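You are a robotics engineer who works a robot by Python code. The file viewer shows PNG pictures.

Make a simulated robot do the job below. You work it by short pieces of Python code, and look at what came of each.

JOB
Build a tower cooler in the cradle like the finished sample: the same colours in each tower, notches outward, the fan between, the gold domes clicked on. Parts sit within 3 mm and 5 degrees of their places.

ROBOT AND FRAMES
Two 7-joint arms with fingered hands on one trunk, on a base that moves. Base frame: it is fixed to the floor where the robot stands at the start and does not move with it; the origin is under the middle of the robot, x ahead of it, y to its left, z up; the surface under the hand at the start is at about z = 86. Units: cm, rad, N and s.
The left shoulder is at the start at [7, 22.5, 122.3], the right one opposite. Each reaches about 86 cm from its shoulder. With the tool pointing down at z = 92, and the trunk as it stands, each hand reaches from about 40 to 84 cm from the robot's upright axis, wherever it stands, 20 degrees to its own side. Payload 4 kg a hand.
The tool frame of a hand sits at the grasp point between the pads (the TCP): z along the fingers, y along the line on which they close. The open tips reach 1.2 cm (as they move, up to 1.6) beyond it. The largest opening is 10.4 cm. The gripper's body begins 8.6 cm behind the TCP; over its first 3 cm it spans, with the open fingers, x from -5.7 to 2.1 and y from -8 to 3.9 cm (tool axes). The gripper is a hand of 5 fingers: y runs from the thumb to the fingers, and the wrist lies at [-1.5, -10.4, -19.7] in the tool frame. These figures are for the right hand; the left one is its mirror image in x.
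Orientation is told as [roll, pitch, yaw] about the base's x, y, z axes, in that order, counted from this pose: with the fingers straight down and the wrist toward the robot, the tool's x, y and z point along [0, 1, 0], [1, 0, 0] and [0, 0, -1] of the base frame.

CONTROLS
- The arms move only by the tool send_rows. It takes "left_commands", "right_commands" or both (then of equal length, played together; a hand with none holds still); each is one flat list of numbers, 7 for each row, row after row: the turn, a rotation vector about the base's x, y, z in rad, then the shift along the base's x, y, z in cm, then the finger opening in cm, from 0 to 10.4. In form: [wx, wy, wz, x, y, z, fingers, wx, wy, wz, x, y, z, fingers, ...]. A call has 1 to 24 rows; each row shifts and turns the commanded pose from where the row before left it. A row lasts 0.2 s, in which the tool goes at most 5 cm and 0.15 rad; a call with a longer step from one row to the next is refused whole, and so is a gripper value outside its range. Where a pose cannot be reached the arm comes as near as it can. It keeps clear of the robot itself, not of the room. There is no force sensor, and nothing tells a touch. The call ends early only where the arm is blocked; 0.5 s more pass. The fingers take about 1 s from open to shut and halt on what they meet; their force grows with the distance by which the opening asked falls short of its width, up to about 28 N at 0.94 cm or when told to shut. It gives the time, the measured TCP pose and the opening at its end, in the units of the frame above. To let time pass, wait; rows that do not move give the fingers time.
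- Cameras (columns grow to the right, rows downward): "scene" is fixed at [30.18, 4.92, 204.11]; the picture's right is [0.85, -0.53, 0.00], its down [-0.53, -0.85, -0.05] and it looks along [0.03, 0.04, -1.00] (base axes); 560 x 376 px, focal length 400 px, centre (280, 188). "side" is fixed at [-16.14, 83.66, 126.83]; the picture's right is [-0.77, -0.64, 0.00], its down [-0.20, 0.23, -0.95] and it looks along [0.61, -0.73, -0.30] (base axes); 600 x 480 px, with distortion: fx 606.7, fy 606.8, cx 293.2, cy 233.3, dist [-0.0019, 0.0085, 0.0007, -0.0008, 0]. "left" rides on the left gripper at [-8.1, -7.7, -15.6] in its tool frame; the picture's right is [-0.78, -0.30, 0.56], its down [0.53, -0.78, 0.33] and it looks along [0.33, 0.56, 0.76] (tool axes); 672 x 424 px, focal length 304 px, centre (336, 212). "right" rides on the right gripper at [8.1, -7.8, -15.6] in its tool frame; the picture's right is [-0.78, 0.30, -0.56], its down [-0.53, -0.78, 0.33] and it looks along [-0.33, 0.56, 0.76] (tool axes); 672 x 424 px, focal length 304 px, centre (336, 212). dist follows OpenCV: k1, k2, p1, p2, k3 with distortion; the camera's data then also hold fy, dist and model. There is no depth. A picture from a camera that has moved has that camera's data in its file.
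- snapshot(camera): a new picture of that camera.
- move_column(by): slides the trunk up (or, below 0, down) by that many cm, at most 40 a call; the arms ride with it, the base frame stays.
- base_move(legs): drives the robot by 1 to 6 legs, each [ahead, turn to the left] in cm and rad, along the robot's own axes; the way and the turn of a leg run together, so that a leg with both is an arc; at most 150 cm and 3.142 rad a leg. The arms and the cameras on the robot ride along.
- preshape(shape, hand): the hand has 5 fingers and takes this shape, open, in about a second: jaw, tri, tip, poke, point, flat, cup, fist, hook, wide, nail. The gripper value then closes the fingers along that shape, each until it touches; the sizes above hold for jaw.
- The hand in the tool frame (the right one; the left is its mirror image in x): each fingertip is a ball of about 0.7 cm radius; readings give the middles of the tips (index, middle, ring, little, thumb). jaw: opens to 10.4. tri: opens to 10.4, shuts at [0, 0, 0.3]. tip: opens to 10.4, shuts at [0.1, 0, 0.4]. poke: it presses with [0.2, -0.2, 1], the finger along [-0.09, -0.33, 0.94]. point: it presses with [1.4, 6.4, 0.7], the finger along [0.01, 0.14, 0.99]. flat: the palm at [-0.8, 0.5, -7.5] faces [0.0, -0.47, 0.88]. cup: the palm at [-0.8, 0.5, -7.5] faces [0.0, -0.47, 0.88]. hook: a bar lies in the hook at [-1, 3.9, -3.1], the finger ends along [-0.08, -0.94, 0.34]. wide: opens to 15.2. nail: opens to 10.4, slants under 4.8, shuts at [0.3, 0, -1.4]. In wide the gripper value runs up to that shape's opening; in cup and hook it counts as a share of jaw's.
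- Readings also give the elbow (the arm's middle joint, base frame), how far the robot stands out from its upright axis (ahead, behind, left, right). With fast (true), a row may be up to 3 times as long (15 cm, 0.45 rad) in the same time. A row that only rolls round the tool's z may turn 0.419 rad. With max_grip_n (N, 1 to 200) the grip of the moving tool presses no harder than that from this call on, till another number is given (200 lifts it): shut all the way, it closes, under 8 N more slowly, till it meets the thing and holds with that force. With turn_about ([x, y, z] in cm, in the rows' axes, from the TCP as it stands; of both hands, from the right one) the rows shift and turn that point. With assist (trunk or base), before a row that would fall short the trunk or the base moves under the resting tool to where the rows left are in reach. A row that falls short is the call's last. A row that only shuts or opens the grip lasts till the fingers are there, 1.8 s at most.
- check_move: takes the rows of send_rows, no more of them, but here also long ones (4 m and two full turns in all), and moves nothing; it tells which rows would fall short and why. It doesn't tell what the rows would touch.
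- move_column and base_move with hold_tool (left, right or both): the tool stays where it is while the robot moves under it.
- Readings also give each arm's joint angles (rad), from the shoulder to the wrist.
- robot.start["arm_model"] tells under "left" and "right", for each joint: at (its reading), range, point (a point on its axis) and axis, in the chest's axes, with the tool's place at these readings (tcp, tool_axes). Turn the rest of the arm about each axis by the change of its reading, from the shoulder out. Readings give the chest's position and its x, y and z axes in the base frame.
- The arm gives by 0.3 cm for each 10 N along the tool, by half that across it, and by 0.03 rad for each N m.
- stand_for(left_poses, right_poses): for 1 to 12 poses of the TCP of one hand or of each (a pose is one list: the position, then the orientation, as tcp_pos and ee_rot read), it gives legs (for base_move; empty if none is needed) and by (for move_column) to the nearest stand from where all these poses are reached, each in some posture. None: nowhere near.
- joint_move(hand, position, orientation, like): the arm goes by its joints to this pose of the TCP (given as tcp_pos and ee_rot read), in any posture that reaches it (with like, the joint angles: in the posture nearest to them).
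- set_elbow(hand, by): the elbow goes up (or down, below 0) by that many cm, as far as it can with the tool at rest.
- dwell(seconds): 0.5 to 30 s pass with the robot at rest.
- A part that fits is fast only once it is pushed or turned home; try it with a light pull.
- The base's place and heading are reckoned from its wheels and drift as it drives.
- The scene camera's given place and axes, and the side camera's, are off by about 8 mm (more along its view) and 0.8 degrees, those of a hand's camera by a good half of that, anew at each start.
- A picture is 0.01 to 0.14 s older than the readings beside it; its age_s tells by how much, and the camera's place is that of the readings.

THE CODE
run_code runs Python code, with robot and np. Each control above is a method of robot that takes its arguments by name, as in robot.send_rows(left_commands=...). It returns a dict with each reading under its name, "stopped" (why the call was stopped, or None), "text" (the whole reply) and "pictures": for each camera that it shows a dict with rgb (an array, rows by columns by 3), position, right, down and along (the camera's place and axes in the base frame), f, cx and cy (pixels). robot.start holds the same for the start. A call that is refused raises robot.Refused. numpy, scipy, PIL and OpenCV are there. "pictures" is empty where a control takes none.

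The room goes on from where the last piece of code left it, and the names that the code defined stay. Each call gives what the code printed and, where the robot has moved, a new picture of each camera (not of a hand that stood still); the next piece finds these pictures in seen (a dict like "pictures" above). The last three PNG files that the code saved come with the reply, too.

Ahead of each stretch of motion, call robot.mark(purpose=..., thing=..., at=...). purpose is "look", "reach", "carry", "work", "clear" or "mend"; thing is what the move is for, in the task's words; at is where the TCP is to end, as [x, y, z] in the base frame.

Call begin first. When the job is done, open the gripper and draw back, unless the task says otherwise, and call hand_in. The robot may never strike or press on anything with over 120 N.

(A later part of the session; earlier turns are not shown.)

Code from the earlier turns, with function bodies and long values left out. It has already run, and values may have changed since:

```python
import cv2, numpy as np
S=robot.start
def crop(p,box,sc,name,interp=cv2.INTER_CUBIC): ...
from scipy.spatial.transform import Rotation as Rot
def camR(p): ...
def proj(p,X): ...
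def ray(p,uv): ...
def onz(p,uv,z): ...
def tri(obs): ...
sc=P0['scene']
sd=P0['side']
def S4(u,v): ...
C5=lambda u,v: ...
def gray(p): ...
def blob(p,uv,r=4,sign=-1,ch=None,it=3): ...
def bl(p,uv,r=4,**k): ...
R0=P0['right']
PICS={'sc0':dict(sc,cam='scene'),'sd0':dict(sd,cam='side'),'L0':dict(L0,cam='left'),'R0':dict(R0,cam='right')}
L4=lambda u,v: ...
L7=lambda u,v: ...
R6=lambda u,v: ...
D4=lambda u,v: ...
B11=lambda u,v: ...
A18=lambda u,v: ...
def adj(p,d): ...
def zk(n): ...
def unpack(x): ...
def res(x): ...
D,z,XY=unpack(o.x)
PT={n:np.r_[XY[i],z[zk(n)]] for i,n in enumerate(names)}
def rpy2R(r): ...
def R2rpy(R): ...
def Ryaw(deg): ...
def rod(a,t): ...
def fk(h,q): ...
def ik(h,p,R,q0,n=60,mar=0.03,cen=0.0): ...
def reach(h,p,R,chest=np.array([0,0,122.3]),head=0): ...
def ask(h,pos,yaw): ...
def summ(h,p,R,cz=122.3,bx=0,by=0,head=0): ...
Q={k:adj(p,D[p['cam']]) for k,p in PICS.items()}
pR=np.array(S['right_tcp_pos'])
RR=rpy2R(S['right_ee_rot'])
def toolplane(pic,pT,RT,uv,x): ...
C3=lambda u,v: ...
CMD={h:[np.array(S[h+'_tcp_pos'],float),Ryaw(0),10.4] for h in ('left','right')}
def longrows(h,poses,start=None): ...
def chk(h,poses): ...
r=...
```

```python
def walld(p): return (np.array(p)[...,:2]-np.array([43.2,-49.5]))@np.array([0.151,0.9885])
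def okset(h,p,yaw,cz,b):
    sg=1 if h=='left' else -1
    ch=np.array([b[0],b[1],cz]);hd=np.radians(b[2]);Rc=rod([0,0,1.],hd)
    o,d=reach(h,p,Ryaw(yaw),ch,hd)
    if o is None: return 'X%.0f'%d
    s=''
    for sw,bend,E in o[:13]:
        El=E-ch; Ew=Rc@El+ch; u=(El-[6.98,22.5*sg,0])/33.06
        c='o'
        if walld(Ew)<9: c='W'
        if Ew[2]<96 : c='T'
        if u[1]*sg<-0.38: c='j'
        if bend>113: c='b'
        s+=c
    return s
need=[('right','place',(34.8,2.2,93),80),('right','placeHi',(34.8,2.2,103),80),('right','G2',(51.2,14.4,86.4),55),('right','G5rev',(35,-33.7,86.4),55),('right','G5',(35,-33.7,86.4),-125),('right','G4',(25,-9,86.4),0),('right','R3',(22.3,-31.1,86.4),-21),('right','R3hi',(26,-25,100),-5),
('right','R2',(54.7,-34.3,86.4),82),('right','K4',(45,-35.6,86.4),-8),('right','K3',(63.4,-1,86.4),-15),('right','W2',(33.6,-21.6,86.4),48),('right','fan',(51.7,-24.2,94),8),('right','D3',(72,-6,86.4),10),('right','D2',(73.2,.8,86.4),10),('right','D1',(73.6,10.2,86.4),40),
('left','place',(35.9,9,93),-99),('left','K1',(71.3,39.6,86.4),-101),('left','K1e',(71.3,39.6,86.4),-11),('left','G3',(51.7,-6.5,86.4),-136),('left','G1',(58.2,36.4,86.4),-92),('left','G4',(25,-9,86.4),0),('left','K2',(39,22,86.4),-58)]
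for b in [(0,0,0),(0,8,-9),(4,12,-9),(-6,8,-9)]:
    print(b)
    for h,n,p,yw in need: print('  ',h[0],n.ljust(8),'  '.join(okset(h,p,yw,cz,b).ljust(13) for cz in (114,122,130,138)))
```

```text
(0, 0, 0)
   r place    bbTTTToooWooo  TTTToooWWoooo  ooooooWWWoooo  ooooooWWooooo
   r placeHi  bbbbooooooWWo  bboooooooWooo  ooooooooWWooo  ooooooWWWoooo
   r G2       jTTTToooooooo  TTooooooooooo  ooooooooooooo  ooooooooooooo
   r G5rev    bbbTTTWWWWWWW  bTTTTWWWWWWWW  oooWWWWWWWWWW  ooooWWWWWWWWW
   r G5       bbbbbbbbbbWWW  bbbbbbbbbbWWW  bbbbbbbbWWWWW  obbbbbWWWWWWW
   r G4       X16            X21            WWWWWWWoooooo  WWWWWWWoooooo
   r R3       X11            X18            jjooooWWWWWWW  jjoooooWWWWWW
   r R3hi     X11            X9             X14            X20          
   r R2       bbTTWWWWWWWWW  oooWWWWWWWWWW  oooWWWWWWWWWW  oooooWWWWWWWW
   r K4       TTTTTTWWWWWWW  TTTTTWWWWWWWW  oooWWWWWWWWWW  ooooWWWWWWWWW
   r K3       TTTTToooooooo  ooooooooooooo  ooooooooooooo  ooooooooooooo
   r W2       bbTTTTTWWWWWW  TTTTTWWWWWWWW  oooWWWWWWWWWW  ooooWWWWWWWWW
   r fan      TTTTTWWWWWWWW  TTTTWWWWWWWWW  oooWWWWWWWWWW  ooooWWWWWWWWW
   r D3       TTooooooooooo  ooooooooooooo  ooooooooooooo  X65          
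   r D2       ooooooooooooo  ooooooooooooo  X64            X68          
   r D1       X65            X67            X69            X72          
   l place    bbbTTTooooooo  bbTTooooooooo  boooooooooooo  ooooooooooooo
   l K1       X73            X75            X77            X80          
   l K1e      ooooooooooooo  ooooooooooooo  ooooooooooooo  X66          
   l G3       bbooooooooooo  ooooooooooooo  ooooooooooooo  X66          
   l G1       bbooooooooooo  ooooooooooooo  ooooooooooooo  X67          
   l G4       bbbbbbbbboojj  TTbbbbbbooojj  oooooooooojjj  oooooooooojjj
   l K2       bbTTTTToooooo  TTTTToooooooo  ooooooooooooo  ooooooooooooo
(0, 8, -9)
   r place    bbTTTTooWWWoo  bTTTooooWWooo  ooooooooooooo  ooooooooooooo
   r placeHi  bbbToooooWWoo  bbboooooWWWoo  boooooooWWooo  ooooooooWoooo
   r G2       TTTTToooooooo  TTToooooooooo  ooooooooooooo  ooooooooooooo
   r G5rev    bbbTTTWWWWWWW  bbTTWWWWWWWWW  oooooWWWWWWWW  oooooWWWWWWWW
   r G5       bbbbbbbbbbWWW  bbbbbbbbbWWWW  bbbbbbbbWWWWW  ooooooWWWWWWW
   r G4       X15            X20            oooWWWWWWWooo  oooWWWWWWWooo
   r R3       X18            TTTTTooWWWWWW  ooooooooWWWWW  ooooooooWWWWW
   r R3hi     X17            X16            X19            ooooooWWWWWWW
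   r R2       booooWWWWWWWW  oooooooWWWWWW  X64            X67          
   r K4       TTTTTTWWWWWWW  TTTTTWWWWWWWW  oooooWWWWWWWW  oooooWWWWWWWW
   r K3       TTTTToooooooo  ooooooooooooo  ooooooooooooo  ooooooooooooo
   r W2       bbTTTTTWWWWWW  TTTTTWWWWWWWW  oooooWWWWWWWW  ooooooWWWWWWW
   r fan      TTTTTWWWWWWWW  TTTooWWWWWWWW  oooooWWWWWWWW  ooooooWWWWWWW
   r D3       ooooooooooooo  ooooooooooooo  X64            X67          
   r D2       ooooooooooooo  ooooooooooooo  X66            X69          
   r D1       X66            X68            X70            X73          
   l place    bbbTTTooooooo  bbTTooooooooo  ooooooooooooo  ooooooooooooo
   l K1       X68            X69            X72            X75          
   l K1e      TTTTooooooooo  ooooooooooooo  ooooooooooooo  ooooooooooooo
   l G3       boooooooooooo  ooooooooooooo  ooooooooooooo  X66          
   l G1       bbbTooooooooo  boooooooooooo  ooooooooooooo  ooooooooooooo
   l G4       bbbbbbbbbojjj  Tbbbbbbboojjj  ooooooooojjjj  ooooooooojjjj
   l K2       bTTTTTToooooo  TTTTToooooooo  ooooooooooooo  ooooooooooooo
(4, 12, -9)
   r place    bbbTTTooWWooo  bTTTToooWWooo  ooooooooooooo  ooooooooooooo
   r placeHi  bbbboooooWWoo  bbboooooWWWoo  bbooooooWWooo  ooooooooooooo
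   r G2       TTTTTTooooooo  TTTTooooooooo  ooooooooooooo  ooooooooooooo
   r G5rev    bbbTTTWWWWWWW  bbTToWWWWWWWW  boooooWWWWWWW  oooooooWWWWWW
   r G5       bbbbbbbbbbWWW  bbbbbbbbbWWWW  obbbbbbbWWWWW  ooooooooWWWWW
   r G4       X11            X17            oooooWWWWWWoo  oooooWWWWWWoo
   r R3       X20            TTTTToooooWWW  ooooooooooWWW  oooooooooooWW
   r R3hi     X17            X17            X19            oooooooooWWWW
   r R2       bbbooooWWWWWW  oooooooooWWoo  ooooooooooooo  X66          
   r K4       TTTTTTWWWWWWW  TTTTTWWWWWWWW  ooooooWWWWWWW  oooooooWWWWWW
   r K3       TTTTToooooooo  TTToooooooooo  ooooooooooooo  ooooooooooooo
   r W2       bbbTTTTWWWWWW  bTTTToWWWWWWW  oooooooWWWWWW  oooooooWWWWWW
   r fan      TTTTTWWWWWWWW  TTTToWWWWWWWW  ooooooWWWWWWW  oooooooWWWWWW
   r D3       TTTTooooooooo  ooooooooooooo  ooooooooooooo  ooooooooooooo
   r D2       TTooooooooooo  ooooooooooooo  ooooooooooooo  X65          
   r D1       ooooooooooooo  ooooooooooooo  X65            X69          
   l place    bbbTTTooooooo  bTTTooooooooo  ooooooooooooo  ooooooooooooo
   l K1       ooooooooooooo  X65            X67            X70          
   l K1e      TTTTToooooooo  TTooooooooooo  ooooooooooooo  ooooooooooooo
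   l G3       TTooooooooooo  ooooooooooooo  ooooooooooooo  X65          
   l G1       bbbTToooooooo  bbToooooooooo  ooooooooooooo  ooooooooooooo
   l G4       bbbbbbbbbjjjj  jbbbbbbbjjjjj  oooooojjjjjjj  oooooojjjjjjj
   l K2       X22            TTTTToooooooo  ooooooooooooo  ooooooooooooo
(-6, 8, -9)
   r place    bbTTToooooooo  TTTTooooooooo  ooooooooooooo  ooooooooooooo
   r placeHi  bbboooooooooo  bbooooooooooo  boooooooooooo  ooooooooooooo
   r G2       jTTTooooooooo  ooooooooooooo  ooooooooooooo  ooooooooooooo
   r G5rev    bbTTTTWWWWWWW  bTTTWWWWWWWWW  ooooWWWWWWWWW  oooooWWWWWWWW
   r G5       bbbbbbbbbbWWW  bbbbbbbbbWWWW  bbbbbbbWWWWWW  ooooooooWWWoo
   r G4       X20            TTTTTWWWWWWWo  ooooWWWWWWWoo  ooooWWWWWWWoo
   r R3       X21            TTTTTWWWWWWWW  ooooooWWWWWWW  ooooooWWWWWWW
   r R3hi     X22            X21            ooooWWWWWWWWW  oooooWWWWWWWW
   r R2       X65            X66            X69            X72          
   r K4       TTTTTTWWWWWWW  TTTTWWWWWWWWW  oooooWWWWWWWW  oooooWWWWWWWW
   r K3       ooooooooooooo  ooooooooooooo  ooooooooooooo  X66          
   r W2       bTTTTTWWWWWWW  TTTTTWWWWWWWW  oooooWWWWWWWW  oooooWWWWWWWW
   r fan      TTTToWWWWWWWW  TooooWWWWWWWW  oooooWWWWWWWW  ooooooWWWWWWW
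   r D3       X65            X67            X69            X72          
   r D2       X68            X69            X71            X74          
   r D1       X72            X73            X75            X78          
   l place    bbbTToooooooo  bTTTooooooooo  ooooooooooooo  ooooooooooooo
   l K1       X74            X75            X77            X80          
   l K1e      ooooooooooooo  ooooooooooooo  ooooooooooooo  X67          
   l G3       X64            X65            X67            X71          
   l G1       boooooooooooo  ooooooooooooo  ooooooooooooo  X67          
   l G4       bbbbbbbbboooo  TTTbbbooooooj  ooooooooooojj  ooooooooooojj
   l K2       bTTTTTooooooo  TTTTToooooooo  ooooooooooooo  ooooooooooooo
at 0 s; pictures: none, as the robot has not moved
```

```python
need+= [('left','D1',(73.6,10.2,86.4),30),('left','D5',(54.5,42.6,86.4),-30),('left','D6',(34,47,86.4),-60),('left','W1',(34.9,36.8,86.4),9.7),('left','W1b',(34.9,36.8,86.4),-170),('left','placeHi',(35.9,9,103),-99),('left','K3',(63.4,-1,86.4),-15),('left','G2',(51.2,14.4,86.4),55),('right','D4',(58.5,-22,86.4),0),('left','K1hi',(68,39.6,95),-101)]
for b in [(5,13,-9),(3,14,-18),(5,12,-15)]:
    print(b)
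    for h,n,p,yw in need: print('  ',h[0],n.ljust(8),'  '.join(okset(h,p,yw,cz,b).ljust(13) for cz in (116,122,128,134,140)))
```

```text
oooooooo  ooooooooooooo  X64            X67          
   r K4       TTTTTTWWWWWWW  TTTTToWWWWWWW  ToooooWWWWWWW  oooooooWWWWWW  ooooooooWWWWW
   r K3       TTTTToooooooo  TTToooooooooo  ooooooooooooo  ooooooooooooo  ooooooooooooo
   r W2       bbTTTTWWWWWWW  bTTTTooWWWWWW  TToooooWWWWWW  ooooooooWWWWW  ooooooooWWWWW
   r fan      TTTTTWWWWWWWW  TTTTooWWWWWWW  ooooooWWWWWWW  oooooooWWWWWW  oooooooWWWWWW
   r D3       TTToooooooooo  ooooooooooooo  ooooooooooooo  ooooooooooooo  X63          
   r D2       TTooooooooooo  ooooooooooooo  ooooooooooooo  ooooooooooooo  X65          
   r D1       ooooooooooooo  ooooooooooooo  X63            X66            X69          
   l place    bbTTTTooooooo  bTTTooooooooo  TTooooooooooo  ooooooooooooo  ooooooooooooo
   l K1       ooooooooooooo  ooooooooooooo  X65            X67            X70          
   l K1e      TTTTToooooooo  TTToooooooooo  ooooooooooooo  ooooooooooooo  ooooooooooooo
   l G3       joooooooooooo  ooooooooooooo  ooooooooooooo  joooooooooooo  X66          
   l G1       bbbTToooooooo  bbToooooooooo  ooooooooooooo  ooooooooooooo  ooooooooooooo
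   l G4       bbbbbbbbbjjjj  jbbbbbbbjjjjj  oooobjjjjjjjj  oooooojjjjjjj  ooooojjjjjjjj
   l K2       X22            TTTTToooooooo  ooooooooooooo  ooooooooooooo  ooooooooooooo
   l D1       ooooooooooooo  ooooooooooooo  ooooooooooooo  ooooooooooooo  X65          
   l D5       TTTTTTooooooo  TTTTToooooooo  TTooooooooooo  ooooooooooooo  ooooooooooooo
   l D6       bbbbTTooooooo  bbbTToooooooo  bbooooooooooo  boooooooooooo  ooooooooooooo
   l W1       X14            X18            ooooooooooooo  ooooooooooooo  ooooooooooooo
   l W1b      bbbbbbbbooooo  bbbbbbboooooo  bbbbbbboooooo  bbbbbbooooooo  bbbbooooooooo
   l placeHi  bbbTooooooooo  bbboooooooooo  bbooooooooooo  ooooooooooooo  ooooooooooooo
   l K3       TTTTToooooooo  TTooooooooooo  ooooooooooooo  ooooooooooooo  ooooooooooooo
   l G2       bbbbbbbbbbooo  bbbbbbbbboooo  obbbbbboooooo  ooooooooooooo  ooooooooooooo
   r D4       TTTTTToWWWWWW  TTTToooWWWWWo  oooooooooWWoo  ooooooooooooo  ooooooooooooo
   l K1hi     bbbbooooooooo  bbboooooooooo  boooooooooooo  ooooooooooooo  ooooooooooooo
(3, 14, -18)
   r place    bbTTToooooooo  bTTTooooooooo  TTooooooooooo  ooooooooooooo  ooooooooooooo
   r placeHi  bbboooooooooo  bbboooooooooo  bbooooooooooo  boooooooooooo  ooooooooooooo
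   r G2       TTTTToooooooo  TTToooooooooo  ooooooooooooo  ooooooooooooo  ooooooooooooo
   r G5rev    bbbTTWWWWWWWW  bbTToWWWWWWWW  ooooooWWWWWWW  oooooooWWWWWW  ooooooooWWWWW
   r G5       bbbbbbbbbbWWW  bbbbbbbbbWWWW  obbbbbbbWWWWW  oooooooooWWWo  ooooooooooooo
   r G4       X16            X20            ooooooWWWWWWo  ooooooWWWWWWo  oooooooWWWWoo
   r R3       TTTTTTooWWWWW  TTTTTooooWWWW  TooooooooWWWW  oooooooooWWWW  ooooooooooWWW
   r R3hi     X21            X21            TToooooWWWWWW  oooooooWWWWWW  ooooooooWWWWW
   r R2       X64            X65            X67            X69            X71          
   r K4       TTTTTTWWWWWWW  TTTTooWWWWWWW  ooooooWWWWWWW  oooooooWWWWWW  ooooooooWWWWW
   r K3       TTTTooooooooo  ooooooooooooo  ooooooooooooo  ooooooooooooo  ooooooooooooo
   r W2       bbTTTTWWWWWWW  bTTTToWWWWWWW  TToooooWWWWWW  oooooooWWWWWW  ooooooooWWWWW
   r fan      TTTTooWWWWWWW  TTToooWWWWWWW  oooooooWWWWWW  oooooooWWWWWW  ooooooooWWWWo
   r D3       ooooooooooooo  ooooooooooooo  ooooooooooooo  X66            X68          
   r D2       joooooooooooo  ooooooooooooo  X65            X67            X70          
   r D1       X66            X67            X69            X71            X73          
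   l place    bbTTTTooooooo  bTTTToooooooo  TTooooooooooo  ooooooooooooo  ooooooooooooo
   l K1       ooooooooooooo  ooooooooooooo  X64            X67            X69          
   l K1e      TTTTToooooooo  TTToooooooooo  ooooooooooooo  ooooooooooooo  ooooooooooooo
   l G3       TTooooooooooo  ooooooooooooo  ooooooooooooo  ooooooooooooo  X65          
   l G1       bbbTToooooooo  bbToooooooooo  ooooooooooooo  ooooooooooooo  ooooooooooooo
   l G4       bbbbbbbbbjjjj  bbbbbbbbjjjjj  ooobbboojjjjj  oooooooojjjjj  oooooooojjjjj
   l K2       X21            TTTTToooooooo  ooooooooooooo  ooooooooooooo  ooooooooooooo
   l D1       TTToooooooooo  ooooooooooooo  ooooooooooooo  ooooooooooooo  X64          
   l D5       TTTTTTooooooo  TTTTToooooooo  TTooooooooooo  ooooooooooooo  ooooooooooooo
   l D6       bbbbTTooooooo  bbbTToooooooo  bbooooooooooo  boooooooooooo  ooooooooooooo
   l W1       X13            X18            joooooooooooo  joooooooooooo  joooooooooooo
   l W1b      bbbbbbbbooooo  bbbbbbboooooo  bbbbbbboooooo  bbbbbbooooooo  bbbbboooooooo
   l placeHi  bbbbooooooooo  bbboooooooooo  bbooooooooooo  ooooooooooooo  ooooooooooooo
   l K3       TTTTToooooooo  TTToooooooooo  ooooooooooooo  ooooooooooooo  ooooooooooooo
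   l G2       bbbbbbbbbbooo  bbbbbbbbboooo  obbbbbbbooooo  ooooooooooooo  ooooooooooooo
   r D4       TTTTToooooooo  TTToooooooooo  ooooooooooooo  ooooooooooooo  ooooooooooooo
   l K1hi     bbbbooooooooo  bbboooooooooo  boooooooooooo  ooooooooooooo  ooooooooooooo
(5, 12, -15)
   r place    bbTTTTooWWooo  bTTTooooWWooo  TTooooooooooo  ooooooooooooo  ooooooooooooo
   r placeHi  bbbToooooWWoo  bbbooooooWooo  bbooooooWWooo  boooooooooooo  ooooooooooooo
   r G2       TTTTToooooooo  TTTTooooooooo  ooooooooooooo  ooooooooooooo  ooooooooooooo
   r G5rev    bbbTTTWWWWWWW  bbTToWWWWWWWW  boooooWWWWWWW  ooooooWWWWWWW  oooooooWWWWWW
   r G5       bbbbbbbbbbWWW  bbbbbbbbbWWWW  bbbbbbbbWWWWW  ooobbboWWWWWW  ooooooooWWWWo
   r G4       X13            X18            oooooWWWWWWWo  oooooWWWWWWoo  oooooWWWWWWoo
   r R3       X21            TTTTTooooWWWW  ooooooooooWWW  ooooooooooWWW  ooooooooooWWW
   r R3hi     X17            X17            X19            ooooooooWWWWW  ooooooooWWWWW
   r R2       boooooooWWWWo  ooooooooooooo  ooooooooooooo  X65            X68          
   r K4       TTTTTTWWWWWWW  TTTTTWWWWWWWW  ToooooWWWWWWW  ooooooWWWWWWW  oooooooWWWWWW
   r K3       TTTTToooooooo  TTooooooooooo  ooooooooooooo  ooooooooooooo  ooooooooooooo
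   r W2       bbTTTTWWWWWWW  bTTTToWWWWWWW  TTooooWWWWWWW  oooooooWWWWWW  oooooooWWWWWW
   r fan      TTTTTWWWWWWWW  TTTooWWWWWWWW  ooooooWWWWWWW  ooooooWWWWWWW  oooooooWWWWWW
   r D3       ooooooooooooo  ooooooooooooo  ooooooooooooo  ooooooooooooo  X66          
   r D2       ooooooooooooo  ooooooooooooo  ooooooooooooo  X64            X67          
   r D1       jjjoooooooooo  X64            X66            X68            X71          
   l place    bbTTTTooooooo  bTTTToooooooo  TTooooooooooo  ooooooooooooo  ooooooooooooo
   l K1       boooooooooooo  ooooooooooooo  X64            X66            X69          
   l K1e      TTTTToooooooo  TTToooooooooo  ooooooooooooo  ooooooooooooo  ooooooooooooo
   l G3       bTToooooooooo  ooooooooooooo  ooooooooooooo  ooooooooooooo  ooooooooooooo
   l G1       bbbTToooooooo  bbToooooooooo  boooooooooooo  ooooooooooooo  ooooooooooooo
   l G4       bbbbbbbbbjjjj  bbbbbbbbbjjjj  oobbbbbjjjjjj  ooooooojjjjjj  ooooooojjjjjj
   l K2       X20            TTTTToooooooo  ooooooooooooo  ooooooooooooo  ooooooooooooo
   l D1       TTToooooooooo  ooooooooooooo  ooooooooooooo  ooooooooooooo  ooooooooooooo
   l D5       TTTTTTooooooo  TTTTToooooooo  TTooooooooooo  ooooooooooooo  ooooooooooooo
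   l D6       bbbbTTooooooo  bbbTToooooooo  bbboooooooooo  boooooooooooo  ooooooooooooo
   l W1       X13            X18            jjooooooooooo  jjooooooooooo  jjooooooooooo
   l W1b      bbbbbbbbooooo  bbbbbbboooooo  bbbbbbboooooo  bbbbbbooooooo  bbbbboooooooo
   l placeHi  bbbbooooooooo  bbboooooooooo  bbooooooooooo  boooooooooooo  ooooooooooooo
   l K3       TTTTToooooooo  TTToooooooooo  ooooooooooooo  ooooooooooooo  ooooooooooooo
   l G2       bbbbbbbbbbooo  bbbbbbbbboooo  Tbbbbbbbooooo  ooooooooooooo  ooooooooooooo
   r D4       TTTTTooWWWWWo  TTTToooWWWWWo  oooooooooWWoo  ooooooooooooo  ooooooooooooo
   l K1hi     bbbbooooooooo  bbboooooooooo  bbooooooooooo  ooooooooooooo  ooooooooooooo
at 0 s; pictures: none, as the robot has not moved
```

```python
robot.mark(purpose='reach',thing='first fin pack (stand square to the bench)',at=[56.3,25.4,125.0])
r=robot.move_column(by=9.0);print(r['text'])
r=robot.base_move(legs=[[0,1.204],[13.9,0],[0,-1.361]]);print(r['text'])
ST=r
```

```text
time: 1.7
left_tcp_pos: [48.72, 20.46, 124.92]
left_ee_rot: [0.0, 0.001, -0.001]
left_gripper_width: 10.37
left_shape: jaw
left_fingertips: [[-0.6, 5.8, 0.29], [1.11, 5.94, 0.48], [2.74, 6.02, 0.02], [4.38, 5.7, -1.96], [0.04, -5.91, 0.27]]
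left_joint angles: [1.211, 0.74, -0.625, 2.149, 1.03, -2.012, 0.939]
left_elbow: [31.42, 43.8, 123.98]
right_tcp_pos: [57.67, -26.19, 119.4]
right_ee_rot: [-0.001, 0.0, 0.0]
right_gripper_width: 10.35
right_shape: jaw
right_fingertips: [[0.49, 5.83, 0.34], [-1.1, 5.88, 0.44], [-2.79, 5.94, 0.0], [-4.32, 5.69, -1.83], [0.09, -5.87, 0.19]]
right_joint angles: [0.873, 0.394, -0.161, 1.871, 0.464, -2.005, 0.284]
right_elbow: [31.56, -35.05, 113.28]
trunk travel left (down, up): [-80.8, 13.2]
robot x, y, heading: [0.04, -0.31, 0.001]
stands out: [65.3, 27.0, 51.7, 41.8]
chest position: [0.03, -0.0, 131.22]
chest axes: [[1.0, 0.0, -0.0005], [0.0, 1.0, 0.0], [0.0005, 0.0, 1.0]]
time: 9.4
left_tcp_pos: [55.16, 28.19, 124.89]
left_ee_rot: [-0.001, 0.001, -0.099]
left_gripper_width: 10.37
left_shape: jaw
left_fingertips: [[-0.6, 5.8, 0.29], [1.11, 5.94, 0.48], [2.74, 6.02, 0.02], [4.38, 5.7, -1.96], [0.04, -5.91, 0.27]]
left_joint angles: [1.211, 0.74, -0.623, 2.149, 1.03, -2.012, 0.941]
left_elbow: [40.06, 53.33, 123.8]
right_tcp_pos: [59.38, -19.0, 119.39]
right_ee_rot: [-0.001, 0.0, -0.097]
right_gripper_width: 10.37
right_shape: jaw
right_fingertips: [[0.49, 5.83, 0.34], [-1.1, 5.88, 0.44], [-2.79, 5.94, 0.0], [-4.32, 5.69, -1.83], [0.09, -5.87, 0.19]]
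right_joint angles: [0.876, 0.394, -0.161, 1.869, 0.464, -2.007, 0.284]
right_elbow: [32.72, -25.07, 113.1]
trunk travel left (down, up): [-80.7, 13.3]
robot x, y, heading: [4.87, 12.69, -0.103]
stands out: [65.2, 27.0, 51.7, 41.7]
chest position: [4.76, 12.58, 131.27]
chest axes: [[0.9952, -0.0975, -0.0002], [0.0975, 0.9952, -0.0005], [0.0002, 0.0004, 1.0]]
at 9 s; pictures: scene, right, left, side
```

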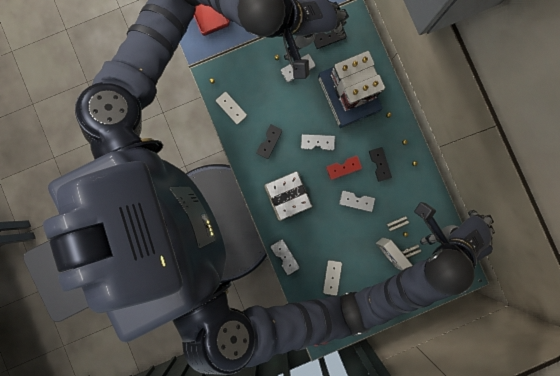

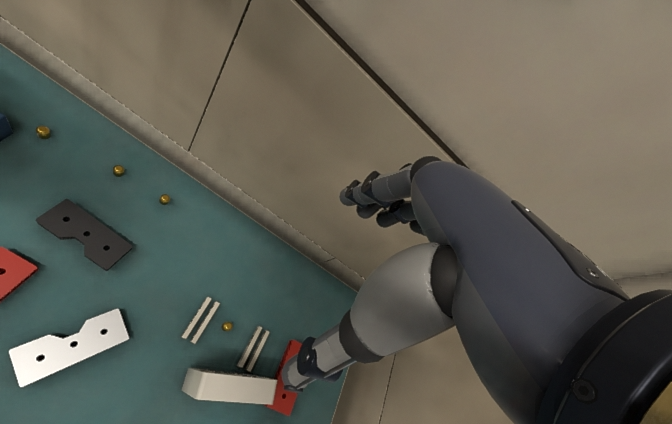

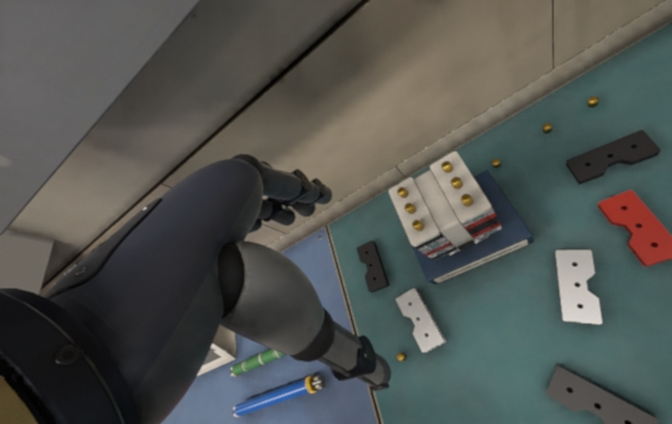

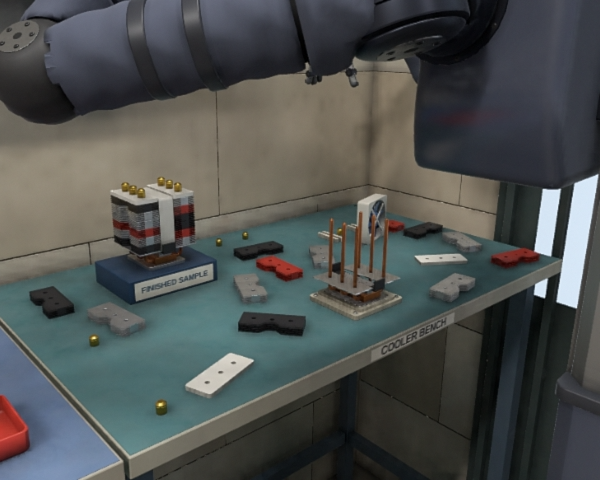

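```python
PICS['sc1']=dict(seen['scene'],cam='scene');PICS['sd1']=dict(seen['side'],cam='side');PICS['L1']=dict(seen['left'],cam='left');PICS['R1']=dict(seen['right'],cam='right')
acc=np.mean([robot.snapshot(camera='side')['pictures']['side']['rgb'].astype(float) for _ in range(4)],0).astype(np.uint8)
crop(acc,(100,170,210,275),12,'a.png')
crop(seen['left'],(380,140,520,290),8,'b.png')
r=robot.snapshot(camera='left');print(r.keys(),r['text'],{a:b for a,b in r['pictures']['left'].items() if a!='rgb'})
print({a:b for a,b in seen['left'].items() if a!='rgb'})
```

```text
dict_keys(['stopped', 'text', 'taken', 'pictures']) taken {'position': array([ 46.68,  20.91, 140.5 ]), 'right': array([-0.37 , -0.745, -0.555]), 'down': array([-0.722,  0.606, -0.333]), 'along': array([ 0.585,  0.278, -0.762]), 'f': 304.4, 'cx': 336.0, 'cy': 212.0, 'age_s': 0.047}
{'position': array([ 46.68,  20.91, 140.5 ]), 'right': array([-0.37 , -0.745, -0.555]), 'down': array([-0.722,  0.606, -0.333]), 'along': array([ 0.585,  0.278, -0.762]), 'f': 304.4, 'cx': 336.0, 'cy': 212.0, 'age_s': 0.047}
at 9 s; pictures: a.png, b.png
```

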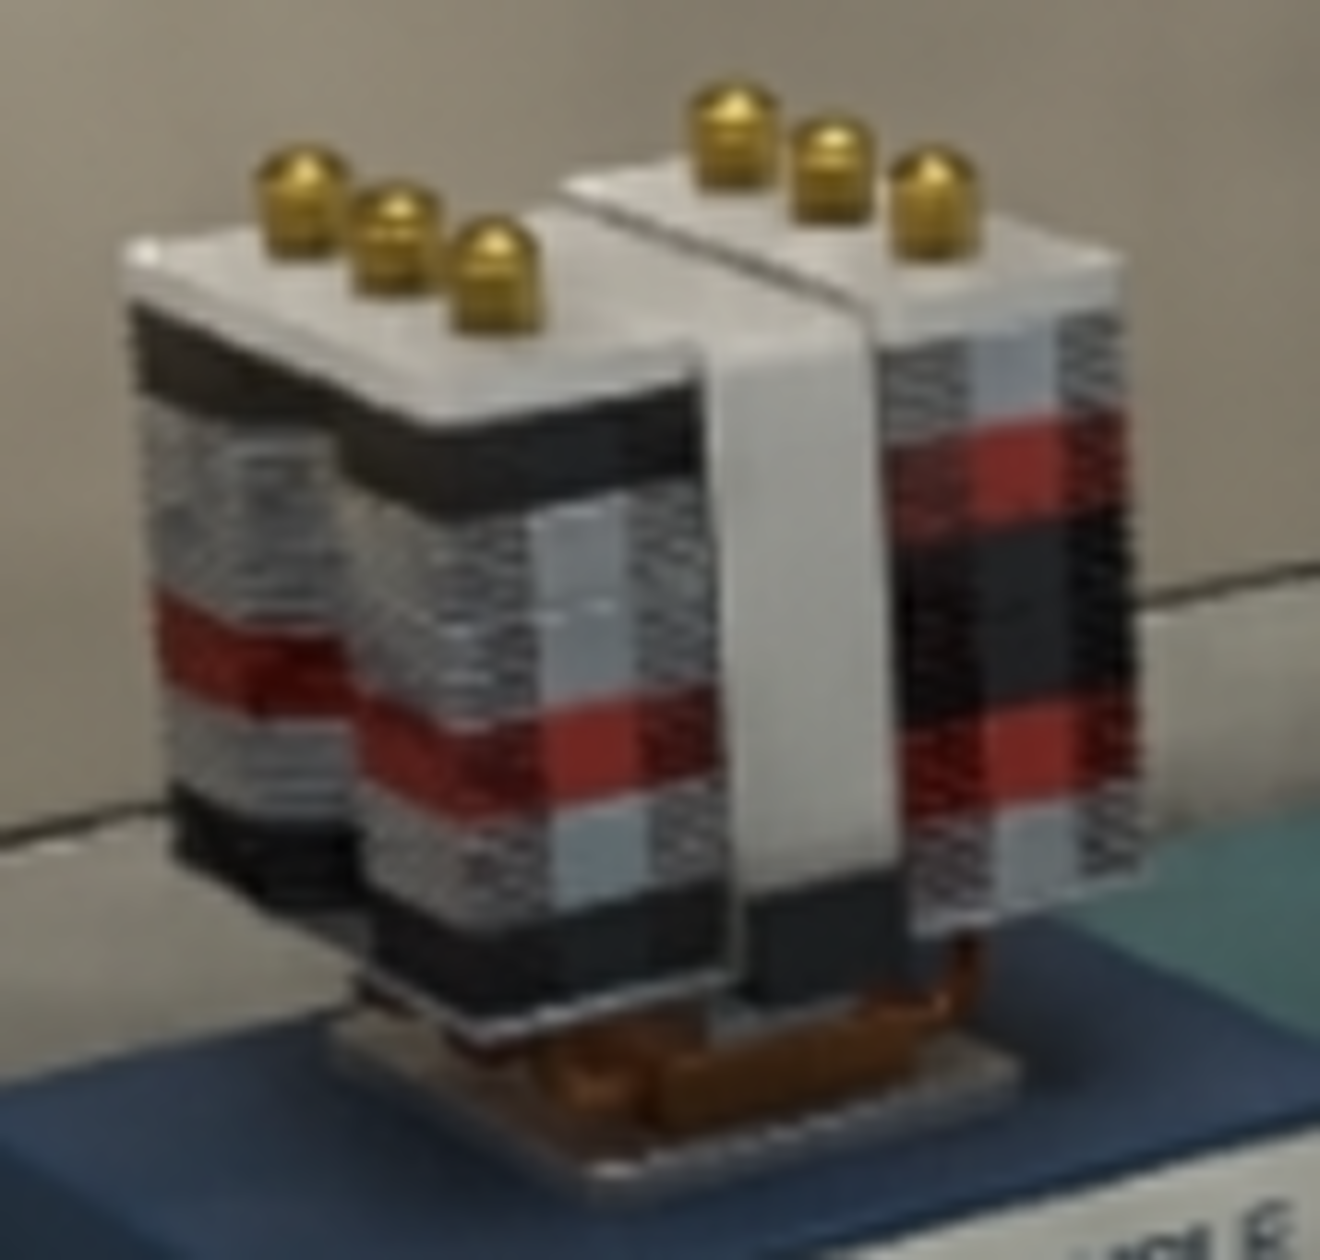

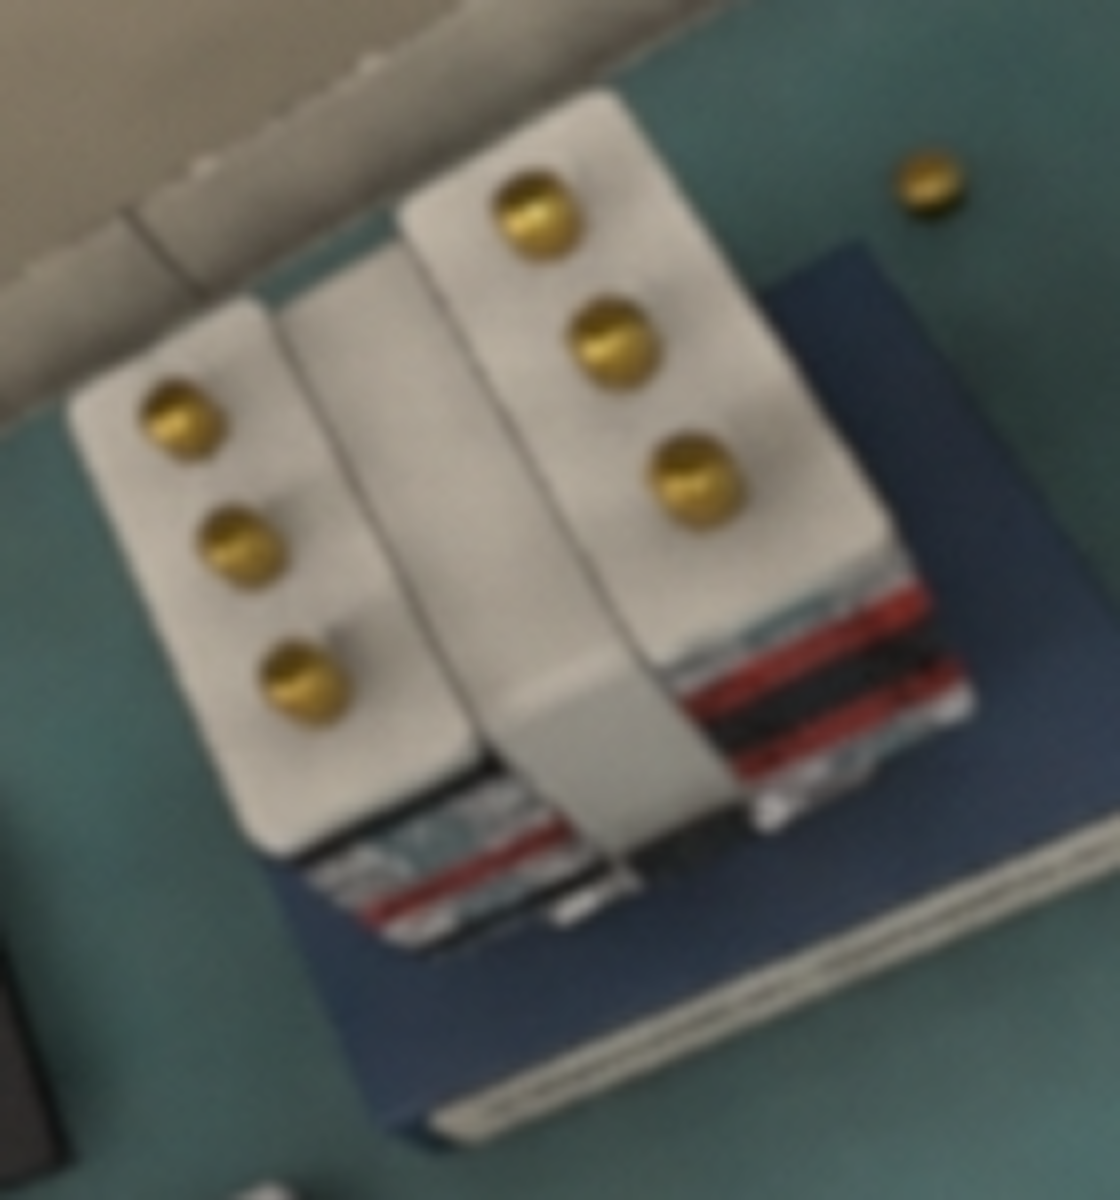

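```python
LAST=ST
# state: x,y,z,roll,pitch,yaw (deg), opening
C={h:np.r_[ST[h+'_tcp_pos'],np.degrees(ST[h+'_ee_rot']),10.4] for h in('left','right')}
def RR_(s): return rpy2R(np.radians(s[3:6]))
def W(x,y,z,yaw,g,roll=0,pitch=0,v=4.5,r=4.): return (np.array([x,y,z,roll,pitch,yaw,g],float),v,r)
def plan(s0,wps,acc=1.6,wmax=8.0):
    pts=[np.array(s0,float)]+[w[0] for w in wps]; vs=[w[1] for w in wps]; rs=[w[2] for w in wps]
    def ln(a,b): d=b-a; return max(np.linalg.norm(d[:3]),np.linalg.norm(d[3:6])*4.5/wmax,abs(d[6])*1.2,1e-6)
    Ls=[ln(a,b) for a,b in zip(pts,pts[1:])]; P=[pts[0]];V=[vs[0]];cur=pts[0]
    for i in range(len(wps)):
        a,b=pts[i],pts[i+1]
        if i<len(wps)-1:
            r1=min(rs[i],Ls[i]*(0.5 if i>0 else 0.8));r2=min(rs[i],Ls[i+1]*(0.5 if i<len(wps)-2 else 0.8))
            e=b+(a-b)*r1/Ls[i];f=b+(pts[i+2]-b)*r2/Ls[i+1]
        else: e=b
        for t in np.linspace(0,1,60)[1:]: P.append(cur+(e-cur)*t);V.append(vs[i])
        cur=e
        if i<len(wps)-1:
            for t in np.linspace(0,1,30)[1:]: P.append((1-t)**2*e+2*t*(1-t)*b+t*t*f);V.append(min(vs[i]+(vs[i+1]-vs[i])*t,3.6))
            cur=f
    P=np.array(P);V=np.array(V,float);ds=np.array([ln(a,b) for a,b in zip(P,P[1:])])
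    V[0]=V[-1]=0.15
    for i in range(1,len(V)): V[i]=min(V[i],np.sqrt(V[i-1]**2+2*acc*ds[i-1]))
    for i in range(len(V)-2,-1,-1): V[i]=min(V[i],np.sqrt(V[i+1]**2+2*acc*ds[i]))
    T=np.r_[0,np.cumsum(ds/((V[1:]+V[:-1])/2))]; n=max(1,int(np.ceil(T[-1])))
    ts=np.linspace(0,T[-1],n+1)
    return np.array([np.interp(ts,T,P[:,j]) for j in range(7)]).T
def torows(Sx):
    rows=[]
    for a,b in zip(Sx,Sx[1:]):
        rows.append(list(Rot.from_matrix(RR_(b)@RR_(a).T).as_rotvec())+list(b[:3]-a[:3])+[round(b[6],3)])
    return np.array(rows)
def flat(rows): return [float(v) for v in np.ravel(rows)]
def show(r,h):
    print(' t',r['time'],'stop',r['stopped'],h,'tcp',r[h+'_tcp_pos'],np.degrees(r[h+'_ee_rot']).round(2),'w',r[h+'_gripper_width'],'elbow',r[h+'_elbow'],'wall %.1f'%walld(r[h+'_elbow']),'chest',r['chest position'][2],'err',(np.array(r[h+'_tcp_pos'])-C[h][:3]).round(2))
LOG=[]
def go(h,wps,check=True,dry=False,**kw):
    global LAST
    Sx=plan(C[h],wps,**{k:kw.pop(k) for k in('acc','wmax') if k in kw}); rows=torows(Sx)
    if check and len(rows)<=24:
        t=robot.check_move(**{h+'_commands':flat(rows)})['text']
        if not t.startswith('every row'): print(t); raise RuntimeError('not in reach')
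    if dry: print(len(rows),'rows');return Sx
    for i in range(0,len(rows),24):
        r=robot.send_rows(**{h+'_commands':flat(rows[i:i+24])},**kw); LAST=r; C[h]=Sx[min(i+24,len(rows))].copy(); LOG.append((h,C[h].copy(),r))
        show(r,h)
        if r['stopped']: print(r['text']); raise RuntimeError('stopped')
    return r
def snap(h,key):
    p=robot.snapshot(camera=h)['pictures'][h]; PICS[key]=dict(p,cam=h)
    if h in C: PICS[key].update(cmd=C[h].copy(),tcp=np.array(LAST[h+'_tcp_pos']),rot=np.array(LAST[h+'_ee_rot']))
    return PICS[key]
print(plan(C['left'],[W(39.1,22.2,99,-58.5,6.5)]))
robot.mark(purpose='reach',thing='black fin pack',at=[39.1,22.2,86.4])
r=go('left',[W(39.1,22.2,99,-58.5,6.5)]);print(r['text'],r['pictures'].keys())
snap('left','L2');
```

```text
[[ 55.16   28.19  124.89   -0.057   0.057  -5.672  10.4  ]
 [ 54.7    28.019 124.149  -0.056   0.056  -7.184  10.288]
 [ 53.509  27.574 122.228  -0.051   0.051 -11.103   9.999]
 [ 51.565  26.849 119.095  -0.044   0.044 -17.496   9.527]
 [ 49.348  26.022 115.52   -0.037   0.037 -24.791   8.989]
 [ 47.13   25.195 111.945  -0.029   0.029 -32.086   8.45 ]
 [ 44.912  24.368 108.37   -0.021   0.021 -39.381   7.911]
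 [ 42.695  23.541 104.795  -0.013   0.013 -46.676   7.373]
 [ 40.751  22.816 101.662  -0.006   0.006 -53.069   6.901]
 [ 39.56   22.371  99.741  -0.002   0.002 -56.988   6.612]
 [ 39.1    22.2    99.      0.      0.    -58.5     6.5  ]]
 t 11.9 stop None left tcp [38.92, 22.17, 99.04] [ -0.06  -0.06 -58.27] w 6.02 elbow [26.36, 61.72, 117.29] wall 107.4 chest 131.05 err [-0.18 -0.03  0.04]
time: 11.9
left_tcp_pos: [38.92, 22.17, 99.04]
left_ee_rot: [-0.001, -0.001, -1.017]
left_gripper_width: 6.02
left_shape: jaw
left_fingertips: [[-0.69, 3.72, 0.36], [1.06, 3.83, 0.41], [2.69, 3.99, -0.03], [4.32, 4.18, -1.32], [0.02, -3.57, 0.31]]
left_joint angles: [0.552, 1.087, -1.035, 2.489, 0.763, -1.045, 0.384]
left_elbow: [26.36, 61.72, 117.29]
right_tcp_pos: [59.39, -19.04, 119.37]
right_ee_rot: [-0.001, 0.0, -0.097]
right_gripper_width: 10.37
right_shape: jaw
right_fingertips: [[0.49, 5.83, 0.34], [-1.1, 5.88, 0.44], [-2.79, 5.94, 0.0], [-4.32, 5.69, -1.83], [0.09, -5.87, 0.19]]
right_joint angles: [0.88, 0.394, -0.161, 1.869, 0.466, -2.011, 0.284]
right_elbow: [32.95, -25.53, 113.34]
left joints allow a turn about the tool's z of: [4.014, 0.0]
trunk travel left (down, up): [-80.7, 13.3]
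robot x, y, heading: [4.87, 12.69, -0.103]
stands out: [65.2, 27.0, 57.9, 41.8]
chest position: [4.72, 12.62, 131.05]
chest axes: [[0.9953, -0.0968, -0.0003], [0.0968, 0.9953, 0.0001], [0.0002, -0.0001, 1.0]] dict_keys([])
at 12 s; pictures: scene, left, side
```

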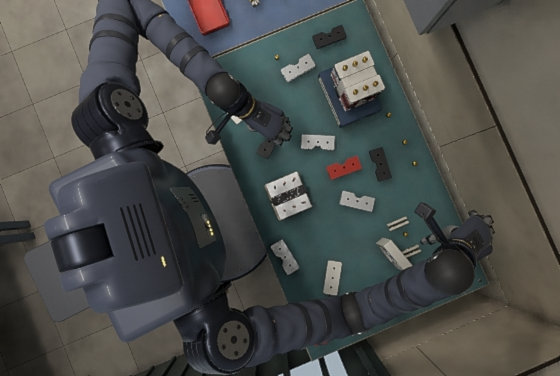

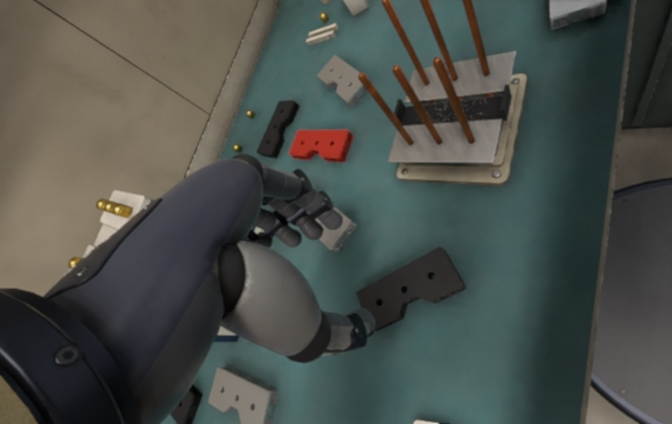

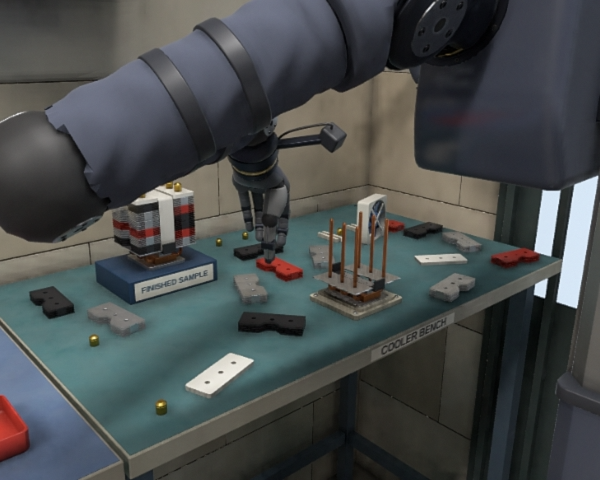

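```python
L2=PICS['L2']
def gam(im,g=0.6): return (255*(im/255.)**g).astype(np.uint8)
crop(gam(L2['rgb']),(345,235,480,345),10,'a.png')
crop(L2,(345,0,540,195),7,'b.png')
crop(L2,(180,130,400,380),5,'c.png')
```

```text
at 12 s; pictures: a.png, b.png, c.png
```

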